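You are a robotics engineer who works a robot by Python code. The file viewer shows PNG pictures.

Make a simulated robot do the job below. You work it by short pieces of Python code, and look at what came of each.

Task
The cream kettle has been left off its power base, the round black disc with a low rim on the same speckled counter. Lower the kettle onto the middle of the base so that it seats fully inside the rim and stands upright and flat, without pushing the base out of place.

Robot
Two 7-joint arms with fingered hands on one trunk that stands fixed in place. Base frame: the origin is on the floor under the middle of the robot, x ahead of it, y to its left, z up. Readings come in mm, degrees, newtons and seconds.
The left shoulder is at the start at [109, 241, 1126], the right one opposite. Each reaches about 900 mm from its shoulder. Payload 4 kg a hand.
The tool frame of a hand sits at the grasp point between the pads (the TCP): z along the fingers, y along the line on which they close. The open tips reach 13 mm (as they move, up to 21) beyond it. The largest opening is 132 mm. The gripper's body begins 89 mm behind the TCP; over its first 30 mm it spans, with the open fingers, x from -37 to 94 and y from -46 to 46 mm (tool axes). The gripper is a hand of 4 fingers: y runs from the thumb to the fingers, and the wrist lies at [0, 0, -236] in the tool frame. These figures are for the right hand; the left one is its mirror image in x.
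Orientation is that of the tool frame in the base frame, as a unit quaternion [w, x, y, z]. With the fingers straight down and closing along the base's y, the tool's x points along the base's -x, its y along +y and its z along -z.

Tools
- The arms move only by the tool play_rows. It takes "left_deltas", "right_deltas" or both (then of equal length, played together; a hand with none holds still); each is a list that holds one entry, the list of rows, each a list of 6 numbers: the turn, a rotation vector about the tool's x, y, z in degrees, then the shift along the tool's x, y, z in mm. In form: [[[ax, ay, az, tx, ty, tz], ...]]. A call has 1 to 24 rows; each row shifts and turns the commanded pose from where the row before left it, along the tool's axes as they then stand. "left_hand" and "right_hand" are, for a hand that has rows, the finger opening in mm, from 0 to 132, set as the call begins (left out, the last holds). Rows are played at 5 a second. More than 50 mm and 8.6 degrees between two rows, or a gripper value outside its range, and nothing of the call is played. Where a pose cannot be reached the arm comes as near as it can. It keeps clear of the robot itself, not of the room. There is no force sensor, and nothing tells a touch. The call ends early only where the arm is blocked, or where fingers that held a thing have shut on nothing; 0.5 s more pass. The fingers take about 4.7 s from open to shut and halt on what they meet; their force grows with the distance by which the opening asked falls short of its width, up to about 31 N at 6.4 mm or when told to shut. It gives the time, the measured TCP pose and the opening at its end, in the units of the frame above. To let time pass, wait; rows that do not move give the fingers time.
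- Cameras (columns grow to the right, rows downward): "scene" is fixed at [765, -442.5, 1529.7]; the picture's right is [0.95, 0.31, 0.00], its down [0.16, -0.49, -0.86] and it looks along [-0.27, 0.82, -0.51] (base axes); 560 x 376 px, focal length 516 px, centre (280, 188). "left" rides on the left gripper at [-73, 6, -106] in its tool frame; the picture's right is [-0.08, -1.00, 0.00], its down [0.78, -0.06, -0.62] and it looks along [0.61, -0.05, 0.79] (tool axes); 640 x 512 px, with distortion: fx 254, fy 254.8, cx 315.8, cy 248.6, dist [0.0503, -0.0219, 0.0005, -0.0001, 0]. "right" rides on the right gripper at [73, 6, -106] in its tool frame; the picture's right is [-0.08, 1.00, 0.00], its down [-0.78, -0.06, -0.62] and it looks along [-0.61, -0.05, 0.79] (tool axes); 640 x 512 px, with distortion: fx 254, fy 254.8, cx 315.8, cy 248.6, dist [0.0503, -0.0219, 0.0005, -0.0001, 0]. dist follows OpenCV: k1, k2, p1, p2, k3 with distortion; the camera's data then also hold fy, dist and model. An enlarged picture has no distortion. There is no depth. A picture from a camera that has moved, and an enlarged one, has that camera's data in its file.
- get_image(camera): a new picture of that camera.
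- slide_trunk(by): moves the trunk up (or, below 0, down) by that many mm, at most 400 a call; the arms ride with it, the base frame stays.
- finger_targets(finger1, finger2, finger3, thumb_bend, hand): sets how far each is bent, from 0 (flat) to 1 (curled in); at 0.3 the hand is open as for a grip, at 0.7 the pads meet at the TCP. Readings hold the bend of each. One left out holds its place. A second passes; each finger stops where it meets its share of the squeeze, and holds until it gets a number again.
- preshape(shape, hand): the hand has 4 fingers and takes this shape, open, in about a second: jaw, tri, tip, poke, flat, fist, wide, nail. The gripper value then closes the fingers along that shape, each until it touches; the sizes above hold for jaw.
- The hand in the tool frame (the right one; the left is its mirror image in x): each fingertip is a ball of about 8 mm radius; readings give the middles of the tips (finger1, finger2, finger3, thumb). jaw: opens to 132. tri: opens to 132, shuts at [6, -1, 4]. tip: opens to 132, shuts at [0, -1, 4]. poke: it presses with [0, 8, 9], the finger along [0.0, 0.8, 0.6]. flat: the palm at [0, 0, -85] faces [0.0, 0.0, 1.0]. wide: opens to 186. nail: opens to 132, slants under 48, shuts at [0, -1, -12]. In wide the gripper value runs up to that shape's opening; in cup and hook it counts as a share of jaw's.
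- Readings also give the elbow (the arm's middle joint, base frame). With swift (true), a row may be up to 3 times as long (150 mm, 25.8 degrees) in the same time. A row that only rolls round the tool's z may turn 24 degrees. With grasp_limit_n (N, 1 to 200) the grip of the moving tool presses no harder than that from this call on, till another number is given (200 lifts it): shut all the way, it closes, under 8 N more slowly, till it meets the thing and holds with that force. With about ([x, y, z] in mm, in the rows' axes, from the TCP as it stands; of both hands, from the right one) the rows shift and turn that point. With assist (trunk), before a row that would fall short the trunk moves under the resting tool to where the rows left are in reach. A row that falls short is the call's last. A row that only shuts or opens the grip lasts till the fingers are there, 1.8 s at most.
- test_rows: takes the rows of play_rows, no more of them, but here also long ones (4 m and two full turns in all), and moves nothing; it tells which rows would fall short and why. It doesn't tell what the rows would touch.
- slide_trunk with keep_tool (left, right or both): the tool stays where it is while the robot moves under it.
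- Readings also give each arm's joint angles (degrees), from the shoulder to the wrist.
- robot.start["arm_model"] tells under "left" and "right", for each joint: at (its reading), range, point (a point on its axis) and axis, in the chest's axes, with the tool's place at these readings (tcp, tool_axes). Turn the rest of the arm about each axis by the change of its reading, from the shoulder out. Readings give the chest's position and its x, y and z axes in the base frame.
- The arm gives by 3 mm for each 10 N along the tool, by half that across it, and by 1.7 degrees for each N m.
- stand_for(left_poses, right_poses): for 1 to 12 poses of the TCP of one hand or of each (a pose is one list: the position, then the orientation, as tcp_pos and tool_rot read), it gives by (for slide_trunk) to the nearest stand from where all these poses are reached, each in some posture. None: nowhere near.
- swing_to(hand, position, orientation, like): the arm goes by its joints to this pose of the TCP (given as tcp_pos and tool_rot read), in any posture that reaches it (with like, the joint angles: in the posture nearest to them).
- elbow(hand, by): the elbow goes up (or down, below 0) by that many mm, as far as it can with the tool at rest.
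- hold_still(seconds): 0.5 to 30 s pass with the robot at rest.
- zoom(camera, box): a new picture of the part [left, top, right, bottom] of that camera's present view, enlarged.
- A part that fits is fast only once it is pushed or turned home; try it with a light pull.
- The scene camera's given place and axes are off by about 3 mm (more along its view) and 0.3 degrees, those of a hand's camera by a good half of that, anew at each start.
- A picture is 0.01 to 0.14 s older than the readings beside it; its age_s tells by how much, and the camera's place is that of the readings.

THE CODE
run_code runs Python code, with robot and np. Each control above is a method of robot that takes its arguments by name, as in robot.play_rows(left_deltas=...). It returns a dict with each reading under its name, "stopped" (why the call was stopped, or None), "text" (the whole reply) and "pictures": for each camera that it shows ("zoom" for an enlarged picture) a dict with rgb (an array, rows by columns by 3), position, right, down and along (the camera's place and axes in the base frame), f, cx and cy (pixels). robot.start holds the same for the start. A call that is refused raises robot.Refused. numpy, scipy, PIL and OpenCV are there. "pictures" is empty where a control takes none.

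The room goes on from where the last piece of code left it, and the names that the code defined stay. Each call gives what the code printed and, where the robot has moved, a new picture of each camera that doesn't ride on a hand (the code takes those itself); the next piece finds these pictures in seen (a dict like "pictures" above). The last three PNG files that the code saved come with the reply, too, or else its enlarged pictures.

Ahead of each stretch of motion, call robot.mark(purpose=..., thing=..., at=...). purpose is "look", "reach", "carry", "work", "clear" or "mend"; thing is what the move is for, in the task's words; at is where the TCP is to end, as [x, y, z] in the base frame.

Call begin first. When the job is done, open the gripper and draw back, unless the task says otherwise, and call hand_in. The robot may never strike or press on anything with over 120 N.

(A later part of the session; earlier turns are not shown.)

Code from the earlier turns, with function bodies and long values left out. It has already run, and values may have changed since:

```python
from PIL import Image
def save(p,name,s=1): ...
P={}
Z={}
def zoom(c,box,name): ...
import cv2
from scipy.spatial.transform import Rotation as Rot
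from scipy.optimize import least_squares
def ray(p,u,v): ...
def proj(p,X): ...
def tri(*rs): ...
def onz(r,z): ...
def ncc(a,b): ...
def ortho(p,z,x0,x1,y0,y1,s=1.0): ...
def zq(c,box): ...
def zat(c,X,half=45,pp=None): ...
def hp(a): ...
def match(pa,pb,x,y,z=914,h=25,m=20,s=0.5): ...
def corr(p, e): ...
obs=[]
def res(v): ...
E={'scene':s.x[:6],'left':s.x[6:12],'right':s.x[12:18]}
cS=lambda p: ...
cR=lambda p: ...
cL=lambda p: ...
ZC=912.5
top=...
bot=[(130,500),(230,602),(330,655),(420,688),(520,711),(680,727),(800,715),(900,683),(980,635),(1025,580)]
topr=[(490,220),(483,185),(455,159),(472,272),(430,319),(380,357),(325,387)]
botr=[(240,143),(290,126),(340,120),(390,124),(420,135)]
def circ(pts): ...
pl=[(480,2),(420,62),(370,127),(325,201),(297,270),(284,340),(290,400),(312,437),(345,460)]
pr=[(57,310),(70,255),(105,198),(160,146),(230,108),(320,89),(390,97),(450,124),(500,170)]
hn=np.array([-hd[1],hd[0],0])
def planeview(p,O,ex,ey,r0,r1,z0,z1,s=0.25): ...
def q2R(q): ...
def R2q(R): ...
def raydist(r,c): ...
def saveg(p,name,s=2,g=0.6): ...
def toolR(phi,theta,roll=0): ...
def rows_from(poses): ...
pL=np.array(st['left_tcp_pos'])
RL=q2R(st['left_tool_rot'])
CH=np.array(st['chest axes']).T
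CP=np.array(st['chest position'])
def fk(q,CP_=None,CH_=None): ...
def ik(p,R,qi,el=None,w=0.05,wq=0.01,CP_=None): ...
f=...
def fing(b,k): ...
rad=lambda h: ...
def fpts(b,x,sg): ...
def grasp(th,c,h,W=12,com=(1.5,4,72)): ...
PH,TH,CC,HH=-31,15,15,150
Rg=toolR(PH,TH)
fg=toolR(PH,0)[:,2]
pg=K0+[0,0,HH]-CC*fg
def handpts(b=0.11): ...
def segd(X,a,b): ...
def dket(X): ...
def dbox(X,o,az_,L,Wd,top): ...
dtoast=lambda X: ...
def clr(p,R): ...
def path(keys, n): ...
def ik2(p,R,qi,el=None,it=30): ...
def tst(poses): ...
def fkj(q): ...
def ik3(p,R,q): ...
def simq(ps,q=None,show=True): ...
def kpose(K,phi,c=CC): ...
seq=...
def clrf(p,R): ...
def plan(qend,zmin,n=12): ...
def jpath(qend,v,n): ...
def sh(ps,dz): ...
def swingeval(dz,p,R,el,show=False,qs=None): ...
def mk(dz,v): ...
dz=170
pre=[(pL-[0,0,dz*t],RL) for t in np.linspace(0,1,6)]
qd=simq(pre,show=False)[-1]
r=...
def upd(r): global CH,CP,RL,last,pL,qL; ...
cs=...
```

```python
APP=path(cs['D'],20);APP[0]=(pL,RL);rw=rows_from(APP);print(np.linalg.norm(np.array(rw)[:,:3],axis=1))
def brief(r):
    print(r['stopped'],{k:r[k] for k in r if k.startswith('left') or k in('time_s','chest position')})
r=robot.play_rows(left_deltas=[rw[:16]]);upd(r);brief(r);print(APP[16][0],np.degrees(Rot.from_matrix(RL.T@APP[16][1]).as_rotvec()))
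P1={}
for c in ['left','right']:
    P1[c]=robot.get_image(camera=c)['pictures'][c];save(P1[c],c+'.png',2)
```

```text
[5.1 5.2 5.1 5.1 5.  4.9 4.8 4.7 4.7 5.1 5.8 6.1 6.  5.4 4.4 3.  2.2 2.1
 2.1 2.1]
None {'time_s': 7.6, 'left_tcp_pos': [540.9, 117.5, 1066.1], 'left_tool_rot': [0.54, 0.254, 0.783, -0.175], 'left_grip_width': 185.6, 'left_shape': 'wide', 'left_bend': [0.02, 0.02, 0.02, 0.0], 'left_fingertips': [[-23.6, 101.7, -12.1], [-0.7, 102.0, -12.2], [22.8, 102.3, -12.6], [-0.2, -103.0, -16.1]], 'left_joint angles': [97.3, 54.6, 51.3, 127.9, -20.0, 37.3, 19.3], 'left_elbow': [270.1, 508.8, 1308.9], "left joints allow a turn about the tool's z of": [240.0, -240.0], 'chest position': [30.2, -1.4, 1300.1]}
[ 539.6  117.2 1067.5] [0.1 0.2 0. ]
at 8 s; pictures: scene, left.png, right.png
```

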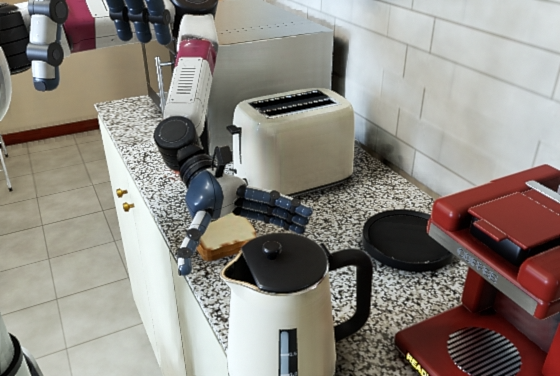

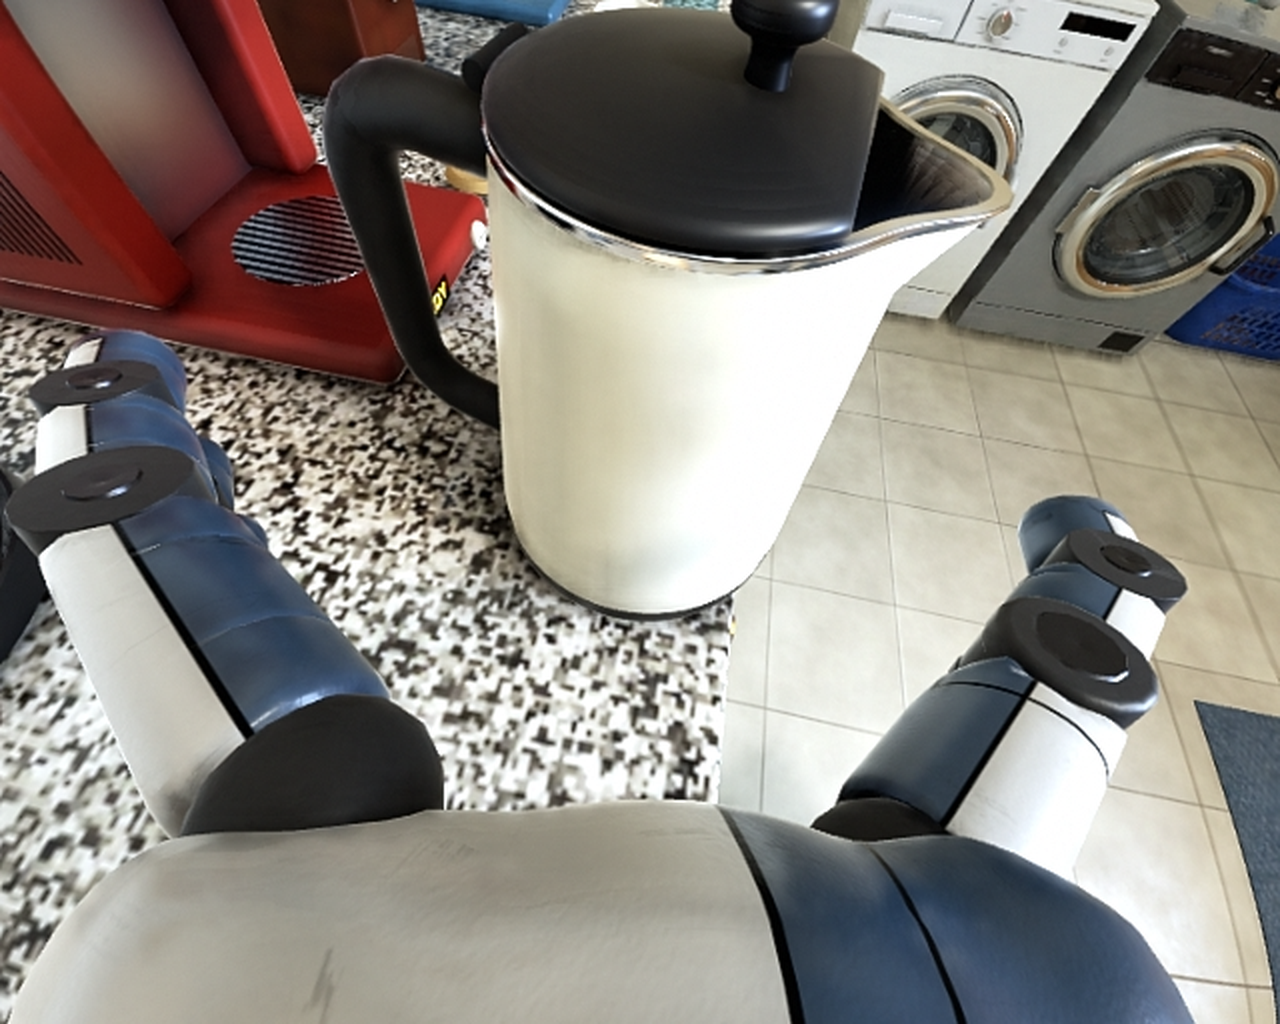

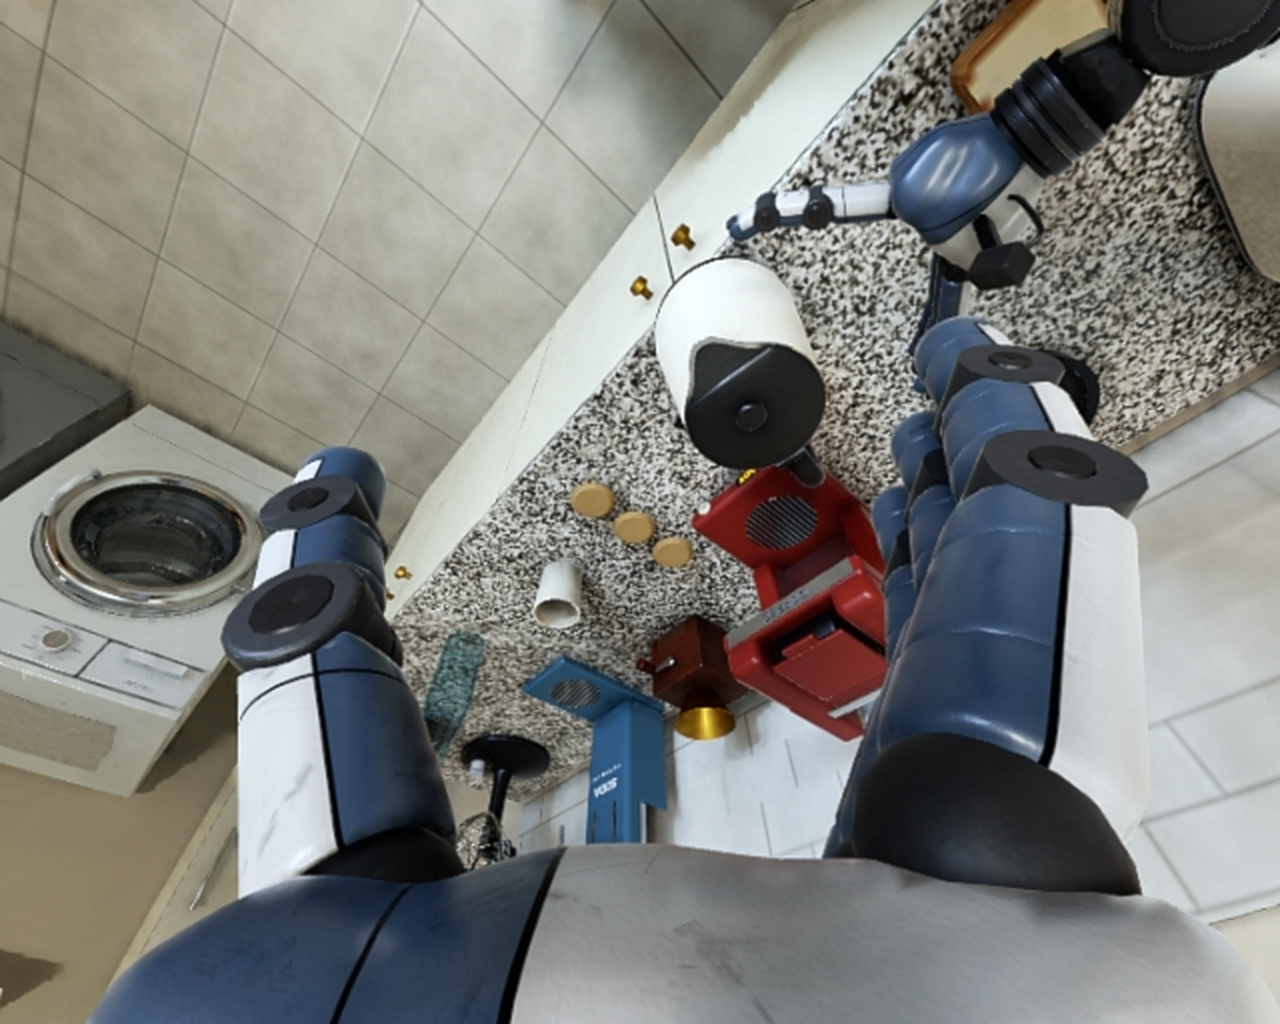

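```python
V={'s':('scene',P['scene']),'l':('left',P['left']),'r':('right',P['right']),'l1':('left',P1['left']),'r1':('right',P1['right'])}
OBS=list(obs)
def inview(p,X,m=12):
    u,v=proj(p,X)[0];H,W=p['rgb'].shape[:2];d=np.array(X)-p['position']
    return m<u<W-m and m<v<H-m and d@p['along']/np.linalg.norm(d)>0.5
def addmatches(a,b,xs=range(380,900,40),ys=range(20,640,40),zb_=False,th=0.85):
    n=0
    for x in xs:
        for y in ys:
            X=[x,y,ZC]
            if not(600<x+y<1350 and inview(V[a][1],X) and inview(V[b][1],X)):continue
            d,q=match(V[a][1],V[b][1],x,y,z=ZC,h=20,m=14)
            if q>th and np.abs(d).max()<13.5 and ortho(V[a][1],ZC,x-20,x+20,y-20,y+20).std()>25:
                OBS.append((a,proj(V[a][1],X)[0],b,proj(V[b][1],[x+d[0],y+d[1],ZC])[0]));n+=1
    print(a,b,n)
V['zs']=('scene',Z['zs']);V['zc']=('scene',Z['zc']);V['zh']=('scene',Z['zh'])
for a,b in [('l1','l'),('l1','r'),('l1','zc'),('l1','zh'),('r1','r'),('r1','l'),('l','r'),('l','zs'),('r','zs')]:addmatches(a,b)
def bundle():
    names=[k for k in V if V[k][0]!='scene'];idx={'scene':0,'left':6,'right':12}
    G={}
    for a,ua,b,ub in OBS:G.setdefault((a,b),[]).append((ua,ub))
    def loc(k,us):
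        p=V[k][1];B=np.stack([p['right'],p['down'],p['along']],1);return np.array([ray(p,*u)[1] for u in us])@B
    G={k:(loc(k[0],[x[0] for x in g]),loc(k[1],[x[1] for x in g])) for k,g in G.items()}
    def errs(v):
        return {k:v[idx[V[k][0]]:idx[V[k][0]]+6]+(v[19+6*names.index(k):25+6*names.index(k)] if k in names else 0) for k in V}
    def res(v):
        e=errs(v);C={k:corr(V[k][1],e[k]) for k in V};o=[]
        def hit(k,L):
            p=C[k];D=L@np.stack([p['right'],p['down'],p['along']]);return (p['position']+D*((v[18]-p['position'][2])/D[:,2:]))[:,:2]
        for (a,b),(La,Lb) in G.items():
            d=(hit(a,La)-hit(b,Lb)).ravel()/0.4;o.append(np.sign(d)*np.sqrt(4*np.log1p(d*d/4)))
        o+=[v[:6]/[.2,.2,.2,2,2,4],v[6:12]/[.12,.12,.12,1.2,1.2,2],v[12:18]/[.12,.12,.12,1.2,1.2,2],v[19:]/np.tile([.08,.08,.08,.35,.35,.35],len(names))]
        return np.concatenate(o)
    s=least_squares(res,np.r_[E['scene'],E['left'],E['right'],ZC,np.zeros(6*len(names))])
    with np.printoptions(precision=2):print(s.x[:19],s.cost,len(s.fun),np.sqrt(np.diag(np.linalg.inv(s.jac.T@s.jac)))[:19],s.x[19:].reshape(-1,6),sep='\n')
    return s.x,errs(s.x)
xb,EV=bundle()
```

```text
l1 l 4
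l1 r 5
l1 zc 4
l1 zh 4
r1 r 14
r1 l 22
l r 22
l zs 17
r zs 6
[  0.11  -0.18   0.02  -0.04  -1.14   5.84  -0.    -0.11  -0.14  -0.44
   0.76  -2.29  -0.03  -0.02  -0.08  -0.18  -2.42   1.9  911.71]
28.407632074705095
268
[0.05 0.07 0.05 1.3  1.16 1.84 0.08 0.07 0.08 0.86 0.61 0.72 0.07 0.07
 0.07 0.91 0.72 0.95 0.88]
[[-0.01 -0.09 -0.01 -0.17  0.13 -0.32]
 [ 0.04 -0.02  0.03 -0.15 -0.23 -0.16]
 [ 0.01  0.05 -0.05  0.13 -0.07  0.25]
 [-0.05  0.01 -0.07  0.14  0.02  0.22]]
at 8 s; pictures: none, as the robot has not moved
```

```python
E={'scene':xb[:6],'left':xb[6:12],'right':xb[12:18]};ZC=xb[18]
zb=cS(Z['zb']);zrb=corr(Z['zrb'],EV['r']);s=least_squares(f if callable(f) else (lambda v:0),[750,420,88,20,88]) if callable(f) else None
def fbase(v):
    cx,cy,Rt,h,Rb=v;r=[]
    for u in top: r.append(np.linalg.norm(onz(ray(zb,u[0]/2,u[1]/2),ZC+h)[:2]-[cx,cy])-Rt)
    for u in bot: r.append(np.linalg.norm(onz(ray(zb,u[0]/2,u[1]/2),ZC)[:2]-[cx,cy])-Rb)
    for u in topr: r.append(np.linalg.norm(onz(ray(zrb,*u),ZC+h)[:2]-[cx,cy])-Rt)
    for u in botr: r.append(np.linalg.norm(onz(ray(zrb,*u),ZC)[:2]-[cx,cy])-Rb)
    return np.array(r)
s=least_squares(fbase,[750,420,88,20,88]);print('base',s.x,s.fun.std())
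a=[onz(ray(corr(Z['zlk'],EV['l']),*u),ZC) for u in pl];b=[onz(ray(corr(Z['zrk'],EV['r']),*u),ZC) for u in pr]
l1=corr(P1['left'],EV['l1'])
c=[onz(ray(l1,u/2,v/2),ZC) for u,v in [(530,563),(570,598),(610,616),(650,620),(700,612),(735,592)]]
print('foot',circ(a+b),circ(a+b+c))
zk=cS(Z['zk']);zr=corr(Z['zr'],EV['r'])
print('spout',tri(ray(zk,105,141),ray(zr,252,260),ray(l1,1005/2,195/2)))
print('hinge',tri(ray(cS(Z['zh']),408/2,57/2),ray(corr(Z['zrt'],EV['r']),500,362),ray(l1,472/2,72/2)))
sil=[ray(zk,*u) for u in [(127,240),(124,300),(122,360),(361,160),(368,240),(374,310)]]+[ray(l1,u/2,v/2) for u,v in [(489,200),(496,320),(502,470),(875,335),(835,420),(790,510)]]+[ray(zr,*u) for u in [(180,250),(215,350),(410,145),(450,235)]]
def fs(v):
    o=[]
    for r_ in sil:
        oo,d=r_;t=((v[:2]-oo[:2])@d[:2])/(d[:2]@d[:2]);X=oo+(t+np.arange(-40,40,1.))[:,None]*d
        o.append((np.linalg.norm(X[:,:2]-v[:2],axis=1)-(v[2]-v[3]*(X[:,2]-ZC)/100)).min())
    return o
s=least_squares(fs,[604,54,79,8.6]);print('cone',s.x,s.fun)
def ring(c,r,z,n=72):
    a=np.linspace(0,2*np.pi,n,endpoint=False);return np.c_[c[0]+r*np.cos(a),c[1]+r*np.sin(a),np.full(n,z)]
def overlay(p,sets,name,s=2,g=1):
    im=cv2.resize((255*(np.asarray(p['rgb'])/255.)**g).astype(np.uint8),None,fx=s,fy=s,interpolation=cv2.INTER_CUBIC)
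    for X,col in sets:
        for u,v in proj(p,X):
            if abs(u)<5000 and abs(v)<5000:cv2.circle(im,(int(u*s),int(v*s)),1,col,-1)
    Image.fromarray(im).save(name)
kc=s.x[:2]
overlay(l1,[(ring(kc,78,ZC),(255,0,0)),(ring(kc,62,ZC+196),(0,255,0))],'ov.png')
```

```text
base [746.6 420.2  90.5  20.6  89.8] 0.6295856796728952
foot (array([602. ,  55.5,  77.2]), np.float64(1.383840439603631)) (array([602.1,  55.5,  77.3]), np.float64(1.3941068664412626))
spout (array([ 539.1,    6.9, 1107. ]), [1.5, 1.5, 1.2])
hinge (array([ 643.5,  104.2, 1111.5]), [0.5, 0.5, 0.5])
cone [602.3  55.   81.2  10.4] [-0.1 -0.8 -2.3 -0.5  0.1  0.6 -0.7 -0.4  1.4  1.9  1.7  0.1  0.9 -1.5
  0.5 -0.8]
at 8 s; pictures: ov.png
```

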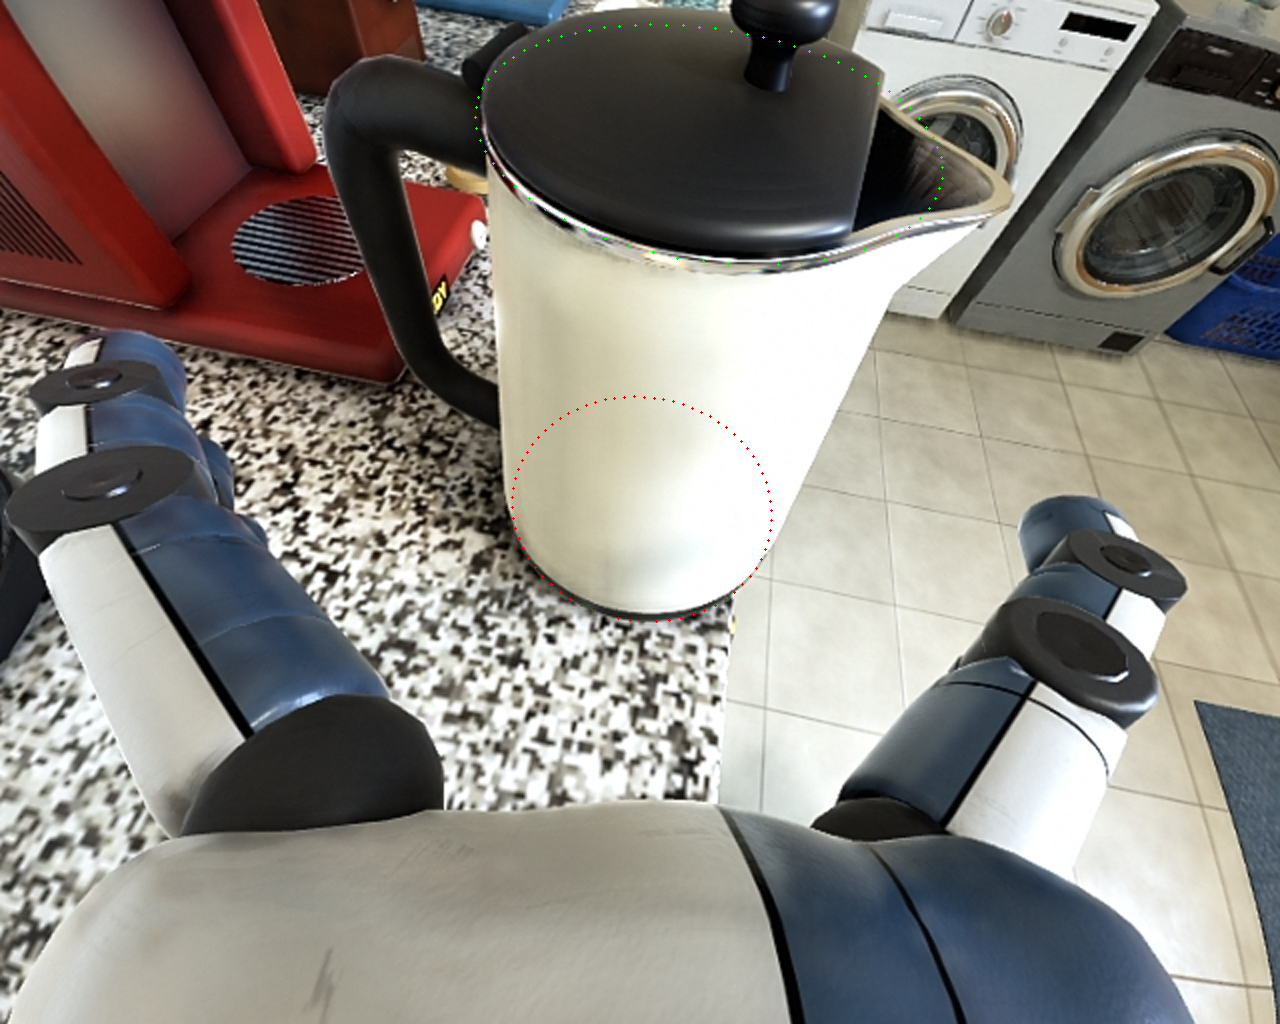

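```python
K0=np.array([602.5,55.3,ZC]);B0=np.array([746.4,420.2,ZC]);CC=15
pg=K0+[0,0,HH]-CC*fg+0.7*Rg[:,1]
ps=path([(0,pL,-36,21),(.5,pg+[-27,23,1],-33,17.5),(1,pg,PH,TH)],5);ps[0]=(pL,RL)
print([clr(*p) for p in ps])
robot.mark(purpose='reach',thing='cream kettle',at=[float(x) for x in pg])
r=robot.play_rows(left_deltas=[rows_from(ps)],left_hand=162);upd(r);brief(r);print(pg,np.degrees(Rot.from_matrix(RL.T@Rg).as_rotvec()))
P2={c:robot.get_image(camera=c)['pictures'][c] for c in ['left','right']}
overlay(cL(P2['left']),[(ring(K0,77.3,ZC),(255,0,0)),(ring(K0,61,ZC+196),(0,255,0))],'ov.png')
P2['zr']=zq('right',[300,90,470,260]);save(P2['zr'],'zr.png',1.5)
P2['zs']=zq('scene',[190,180,400,376]);save(P2['zs'],'zs.png',2)
```

```text
[(57, 162, 255), (50, 177, 259), (41, 190, 265), (33, 202, 272), (24, 212, 282), (14, 222, 293)]
None {'time_s': 9.0, 'left_tcp_pos': [588.9, 63.0, 1061.3], 'left_tool_rot': [0.585, 0.21, 0.766, -0.163], 'left_grip_width': 159.7, 'left_shape': 'wide', 'left_bend': [0.17, 0.17, 0.17, 0.06], 'left_fingertips': [[-23.7, 88.2, -3.9], [-0.3, 87.4, -3.4], [22.1, 87.7, -3.6], [-0.1, -89.7, -6.3]], 'left_joint angles': [89.5, 41.3, 57.7, 118.6, -21.8, 48.6, 24.5], 'left_elbow': [326.5, 445.5, 1280.4], "left joints allow a turn about the tool's z of": [200.0, -240.0], 'chest position': [30.2, -1.4, 1300.0]}
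[ 590.    63.6 1061.7] [ 0.1 -0.2  0.3]
at 9 s; pictures: scene, ov.png, zr.png, zs.png
```

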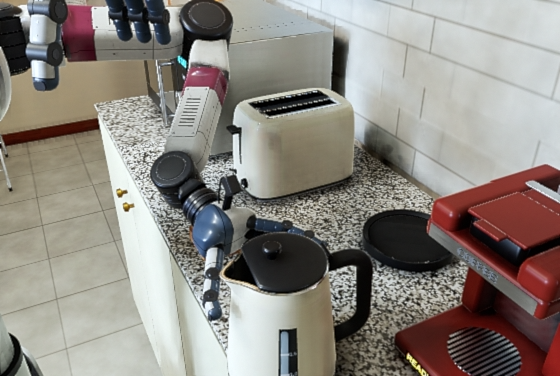

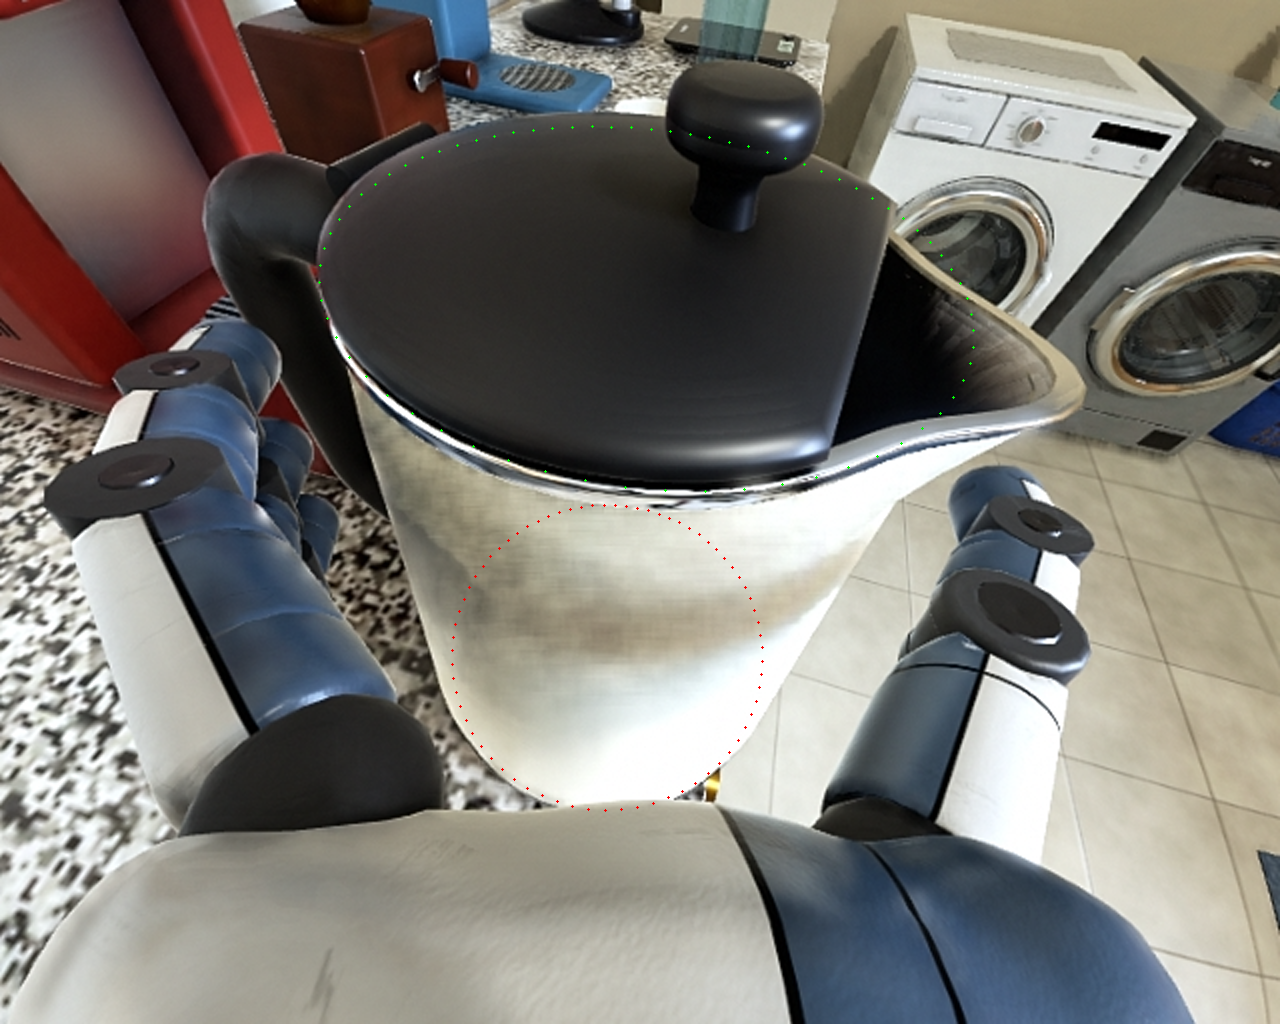

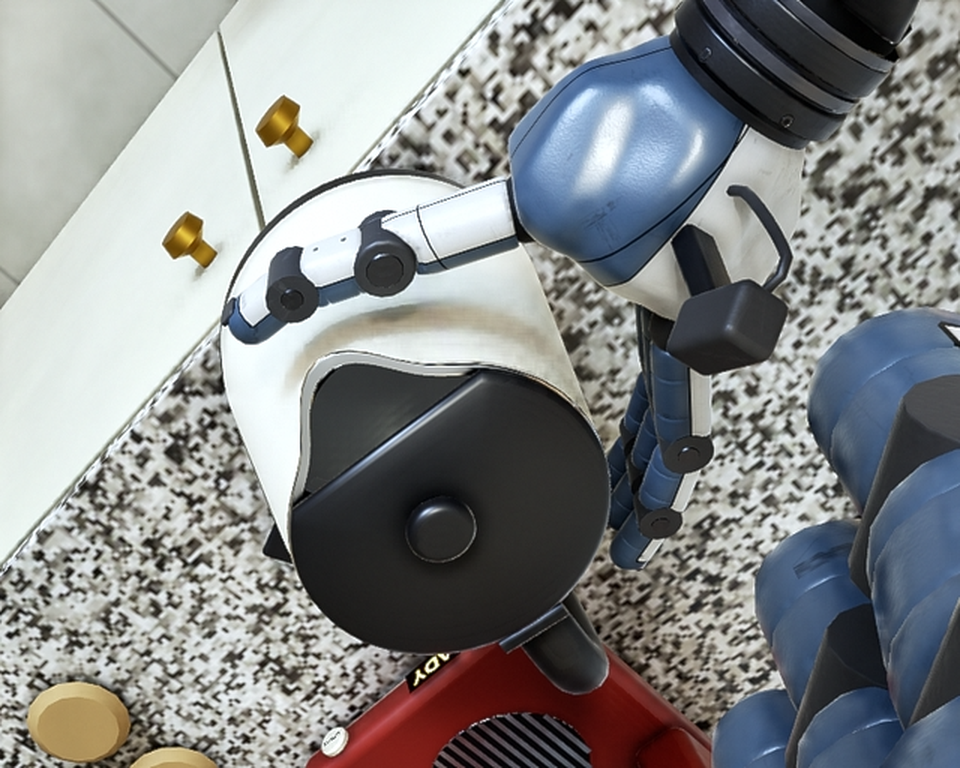

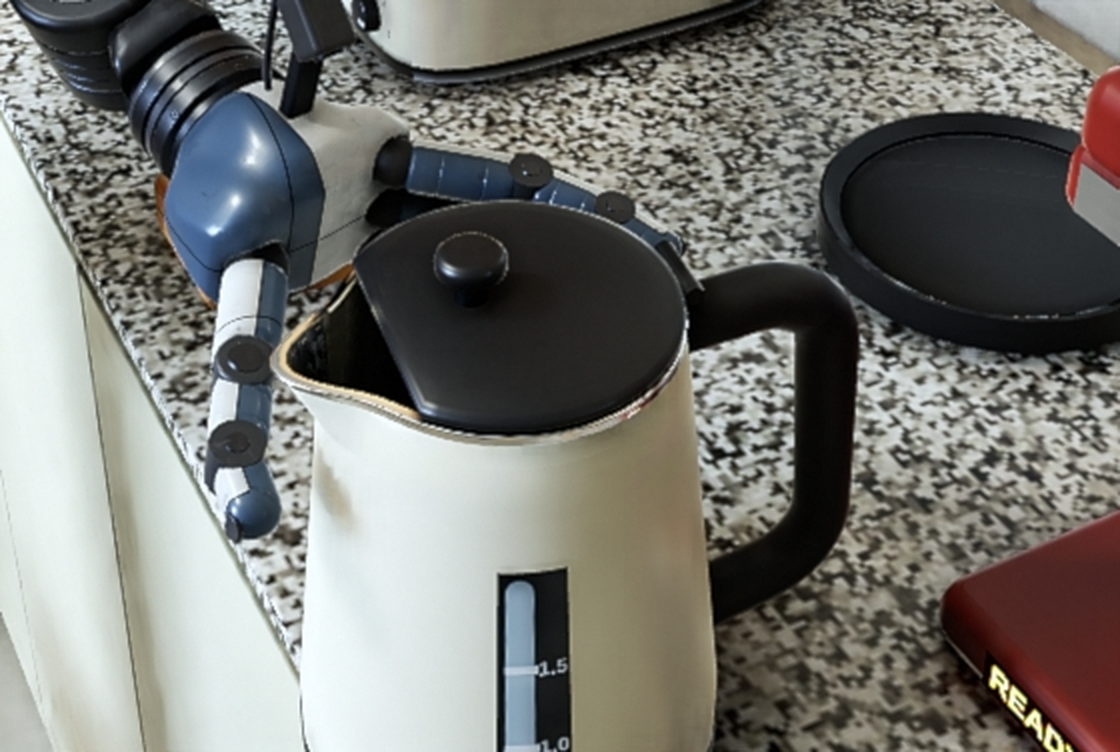

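```python
r=robot.play_rows(left_deltas=[[[0,0,0,0,0,0]]],left_hand=0);upd(r);brief(r)
def snap(K=None,rbox=[300,90,470,260],sbox=[190,180,400,376]):
    Q={c:robot.get_image(camera=c)['pictures'][c] for c in ['left','right','scene']};Q['pose']=(pL.copy(),RL.copy())
    Q['zr']=zq('right',rbox);Q['zs']=zq('scene',sbox)
    S=[] if K is None else [(ring(K,77.3,K[2]),(255,0,0)),(ring(K,61,K[2]+196),(0,255,0))]
    overlay(cL(Q['left']),S,'ov.png');overlay(cR(Q['zr']),S,'zr.png');overlay(cS(Q['zs']),S,'zs.png')
    return Q
P3=snap(K0)
```

```text
None {'time_s': 12.1, 'left_tcp_pos': [586.9, 64.1, 1061.9], 'left_tool_rot': [0.585, 0.21, 0.766, -0.163], 'left_grip_width': 120.4, 'left_shape': 'wide', 'left_bend': [0.34, 0.33, 0.33, 0.35], 'left_fingertips': [[-22.1, 68.0, 5.1], [-0.6, 69.3, 5.9], [22.7, 69.3, 6.1], [-0.3, -64.8, 5.1]], 'left_joint angles': [89.6, 41.5, 57.6, 118.8, -21.8, 48.6, 24.5], 'left_elbow': [324.5, 447.9, 1279.6], "left joints allow a turn about the tool's z of": [200.0, -240.0], 'chest position': [29.8, -1.2, 1300.1]}
at 12 s; pictures: scene, ov.png, zr.png, zs.png
```

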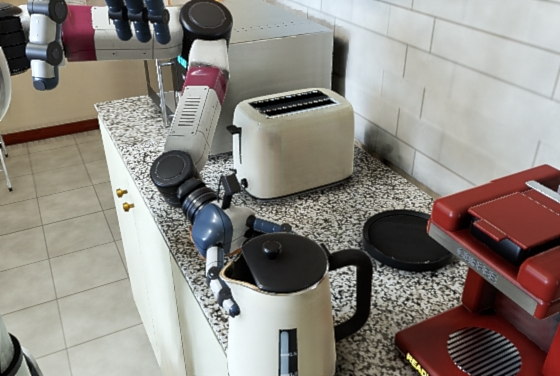

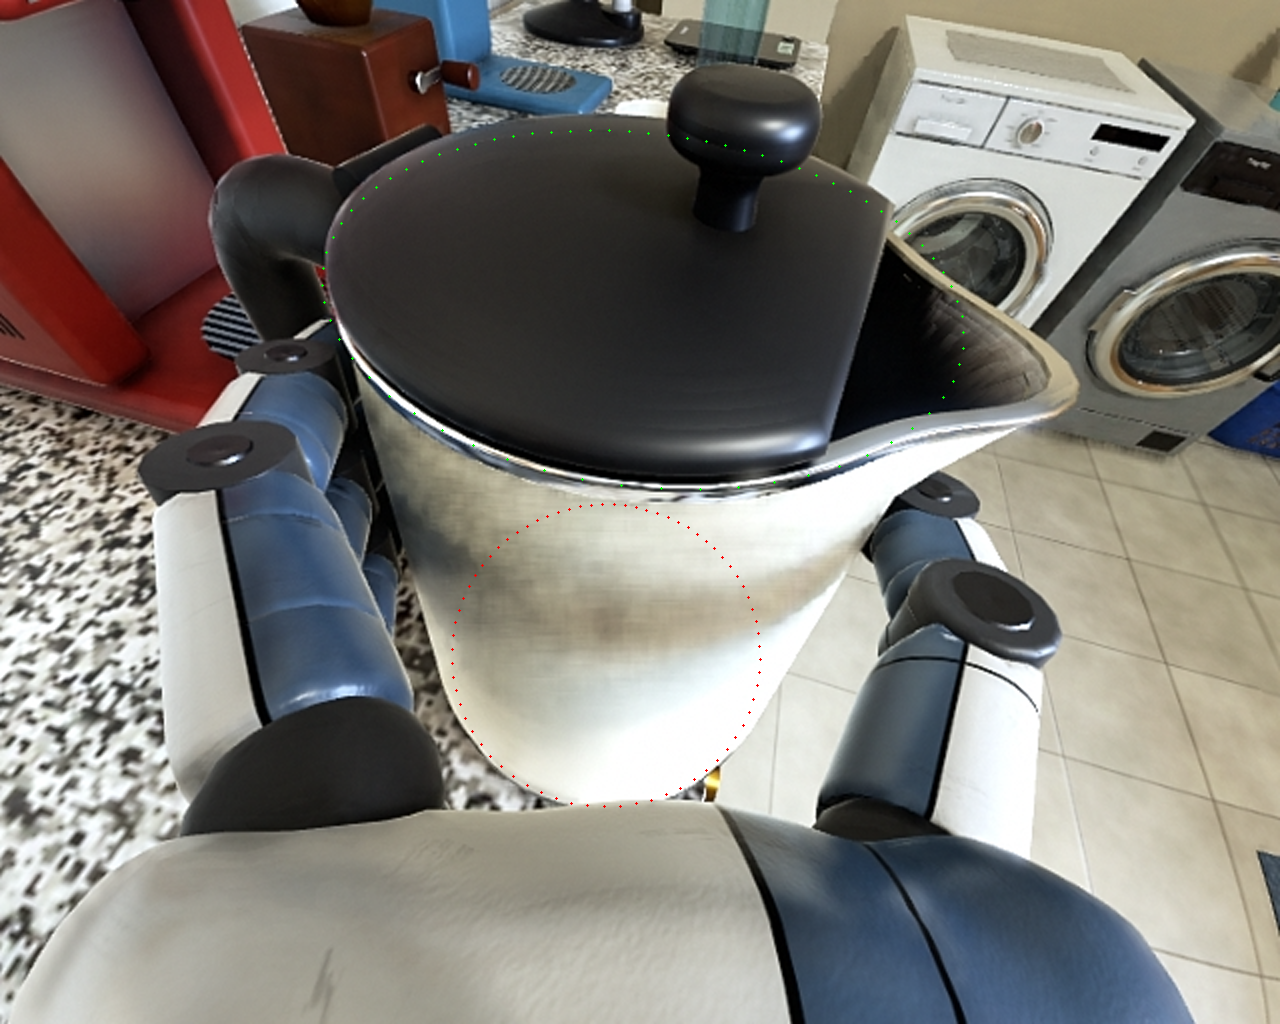

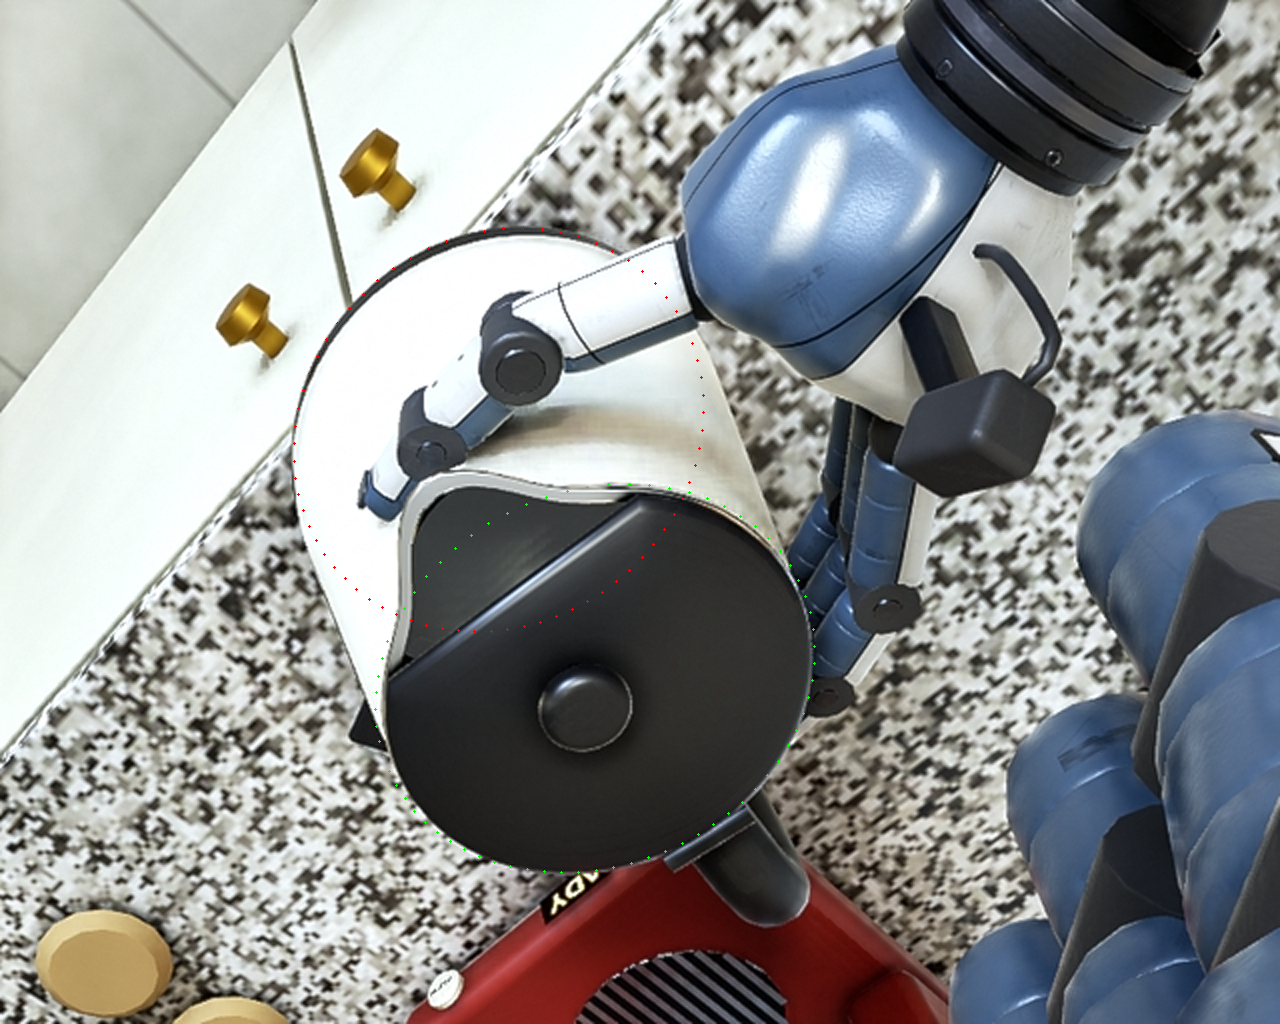

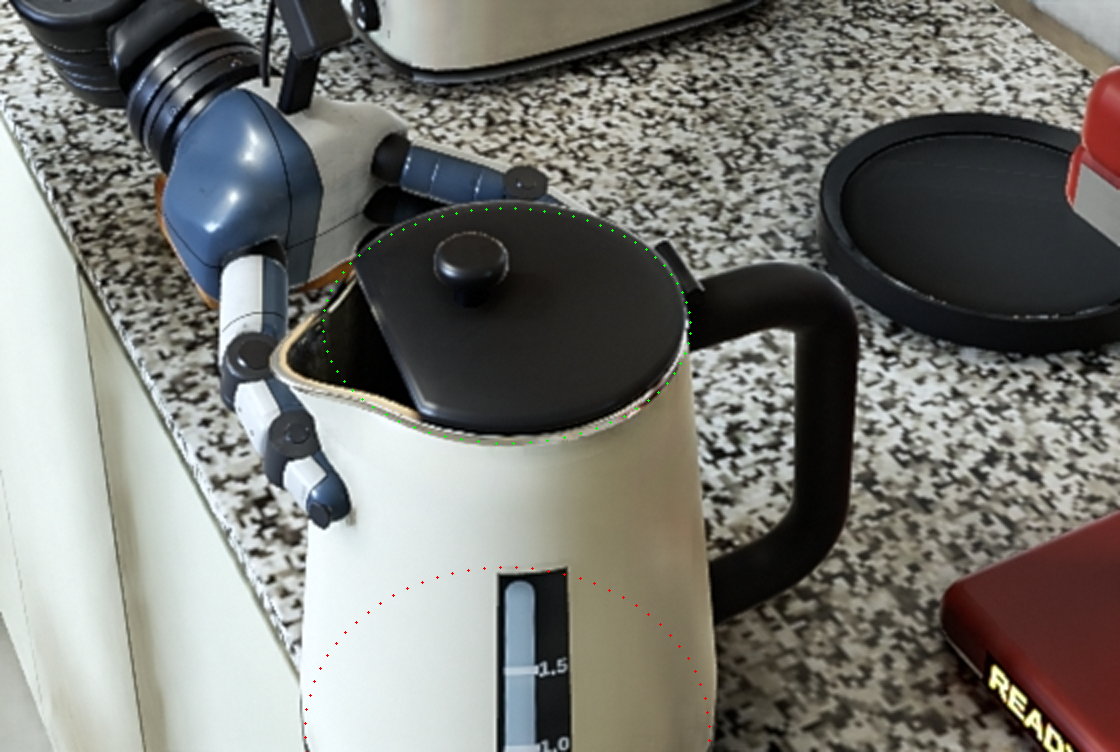

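```python
PH2=12
robot.mark(purpose='carry',thing='cream kettle',at=[float(x) for x in kpose(B0+[0,0,14],PH2,18)[0]])
ps=[(pL+[0,0,z],RL) for z in (0,3,8,14)]
r=robot.play_rows(left_deltas=[rows_from(ps)]);upd(r);brief(r)
P4=snap(K0+pL-P3['pose'][0])
```

```text
None {'time_s': 13.2, 'left_tcp_pos': [589.7, 62.2, 1073.7], 'left_tool_rot': [0.584, 0.21, 0.767, -0.163], 'left_grip_width': 118.8, 'left_shape': 'wide', 'left_bend': [0.35, 0.34, 0.33, 0.35], 'left_fingertips': [[-22.7, 66.7, 6.3], [-0.6, 67.5, 6.2], [23.2, 68.1, 5.8], [0.4, -63.0, 4.8]], 'left_joint angles': [91.6, 41.6, 57.5, 119.8, -19.4, 48.5, 23.6], 'left_elbow': [323.4, 452.5, 1290.1], "left joints allow a turn about the tool's z of": [190.0, -240.0], 'chest position': [31.1, 0.8, 1300.1]}
at 13 s; pictures: scene, ov.png, zr.png, zs.png
```

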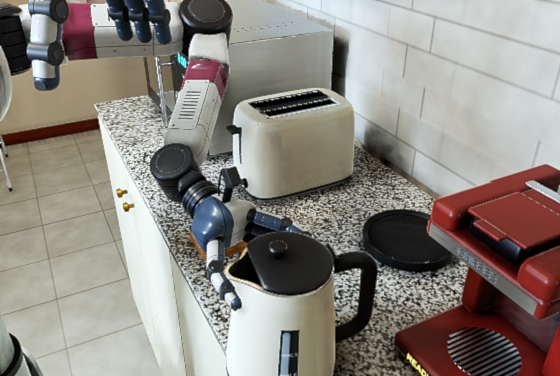

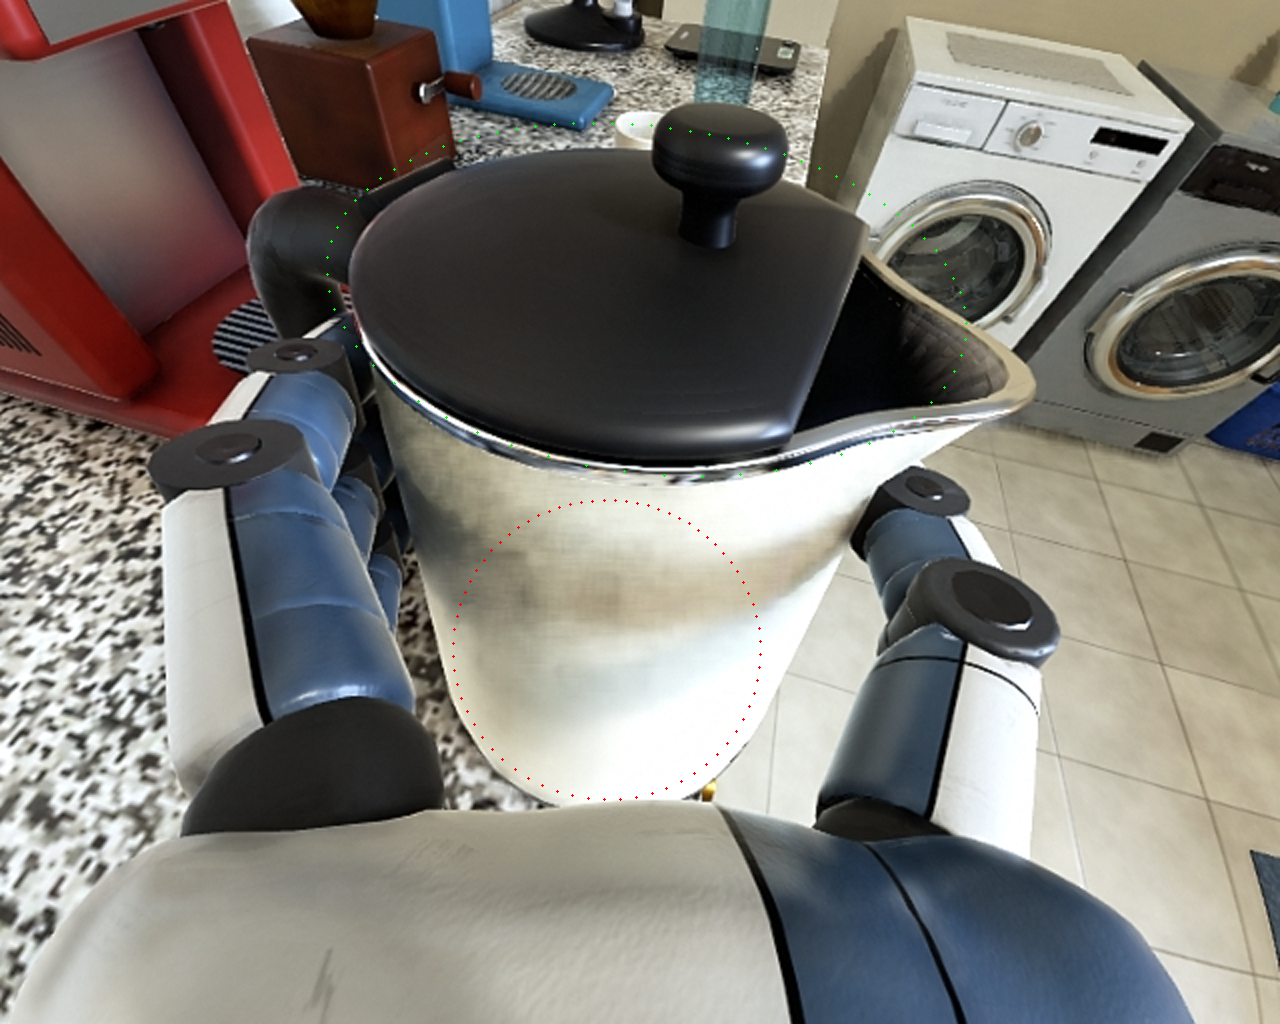

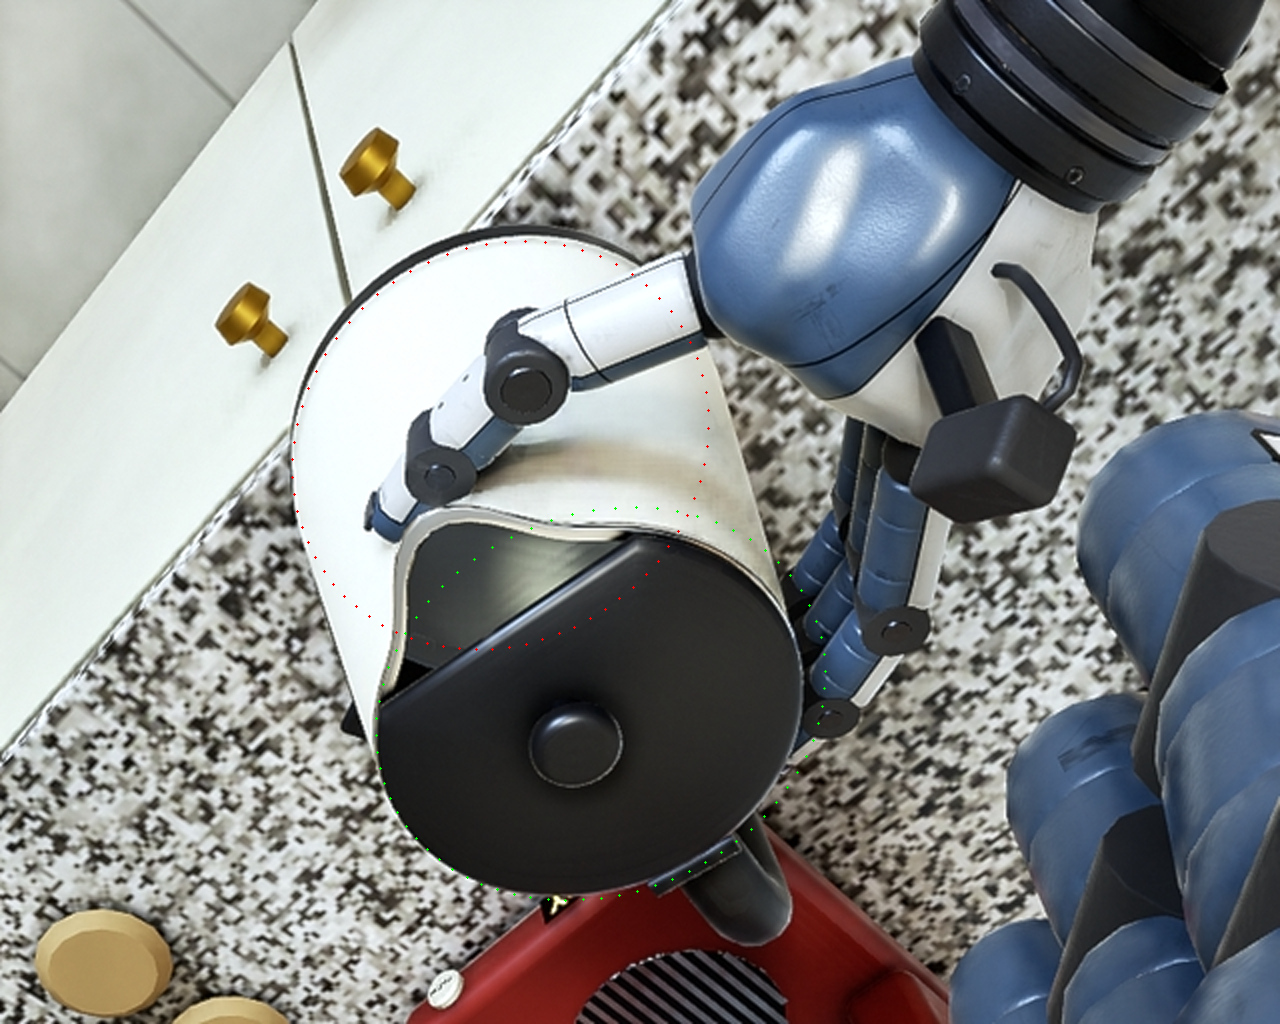

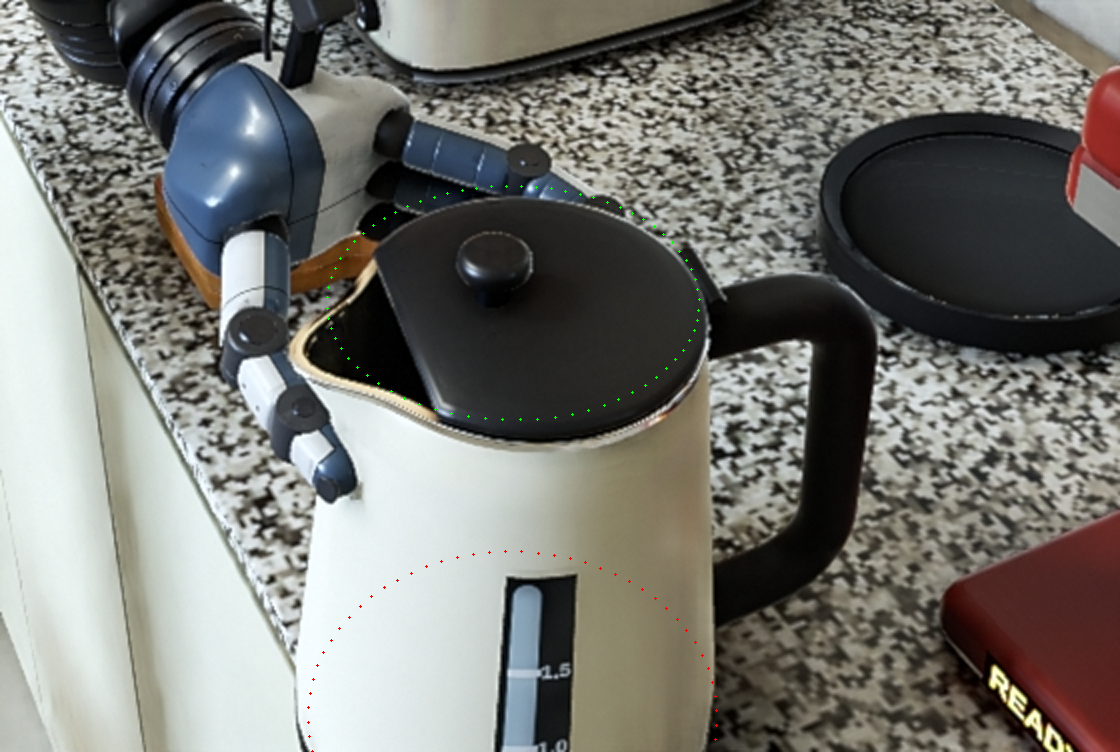

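```python
def cams(Q): return {'l':cL(Q['left']),'r':cR(Q['zr']),'s':cS(Q['zs'])}
F3={'lidN':{'l':(826,455),'r':(642,497),'s':(353,257)},'lidF':{'l':(890,203),'r':(388,681)},'hN':{'l':(340,182),'r':(752,812)},'hF':{'l':(432,131),'r':(668,863),'s':(697,290)},'knob':{'l':(744,121),'r':(586,707),'s':(471,262)}}
C3=cams(P3);FP={}
for k,v in F3.items():
    X,e=tri(*[ray(C3[c],u[0]/2,u[1]/2) for c,u in v.items()]);FP[k]=X-K0;print(k,FP[k],e)
for k,u in {'g1':(498,574),'g2':(568,567),'g3':(505,670)}.items():
    o,d=ray(C3['s'],u[0]/2,u[1]/2);t=(78-(o-K0)@(-hn))/(d@(-hn));FP[k]=o+t*d-K0;F3[k]={'s':u};print(k,FP[k])
def kfit(Q,F,x0,ringpts=[]):
    C=cams(Q)
    def res(v):
        R=Rot.from_rotvec(np.radians(v[:3])).as_matrix();o=[]
        for k,w in F.items():
            for c,u in w.items():
                oo,d=ray(C[c],u[0]/2,u[1]/2);o+=list(np.cross(R@FP[k]+v[3:]-oo,d))
        for cam,u,rr,hh in ringpts:
            oo,d=ray(cam,u[0]/2,u[1]/2);oo=R.T@(oo-v[3:]);d=R.T@d;o.append(np.linalg.norm((oo+d*(hh-oo[2])/d[2])[:2])-rr)
        return o
    s=least_squares(res,x0);R=Rot.from_rotvec(np.radians(s.x[:3])).as_matrix();t=np.degrees(np.arccos(R[2,2]))
    print('rot',s.x[:3],'foot centre',s.x[3:],'tilt %.1f toward az %.0f'%(t,np.degrees(np.arctan2(R[1,2],R[0,2]))),'lowest',round(s.x[5]-77.3*np.sin(np.radians(t))-ZC,1),'rms',np.std(s.fun).round(2))
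    return s.x[3:],R
F4={'lidN':{'l':(789,443),'r':(637,535),'s':(376,252)},'lidF':{'l':(867,226),'r':(381,705)},'hN':{'l':(369,205),'r':(736,843)},'hF':{'l':(450,163),'r':(653,888),'s':(717,299)},'knob':{'l':(719,150),'r':(576,744),'s':(495,262)},'g1':{'s':(507,577)},'g2':{'s':(577,576)},'g3':{'s':(506,673)}}
K4,R4=kfit(P4,F4,np.r_[0,0,0,K0],[(cR(P4['zr']),u,77.3,0) for u in [(296,400),(345,306),(430,245),(530,224),(610,243)]])
T=np.array(last['left_fingertips'])@RL.T+pL;Tk=(T-K4)@R4;print(np.c_[Tk@fg,Tk@Rg[:,1],Tk[:,2],np.linalg.norm(Tk[:,:2],axis=1),np.degrees(np.arctan2(Tk[:,1],Tk[:,0]))])
print(robot.get_image(camera='left')['text'])
```

```text
lidN [-59.    8.7 199.7] [1.0, 0.8, 1.0]
lidF [ -9.7 -57.3 199.5] [1.0, 1.0]
hN [ 41.6  49.5 198.4] [0.3, 0.3]
hF [ 57.5  26.3 200.3] [0.4, 0.9, 1.3]
knob [-10.5  -6.9 220.9] [0.5, 0.1, 0.6]
g1 [ 23.3 -80.3 163.7]
g2 [ 41.6 -66.4 158.8]
g3 [ 25.1 -79.  120.7]
rot [ 0.4  2.9 -1.6] foot centre [600.5  53.3 915.9] tilt 3.0 toward az -9 lowest 0.1 rms 0.67
[[ -12.3   65.2  178.7   66.3   69.7]
 [ -17.3   66.1  157.2   68.3   73.7]
 [ -22.9   66.9  134.1   70.7   77.9]
 [ -14.9  -64.3  154.7   66.  -134. ]]
taken
at 13 s; pictures: none, as the robot has not moved
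```

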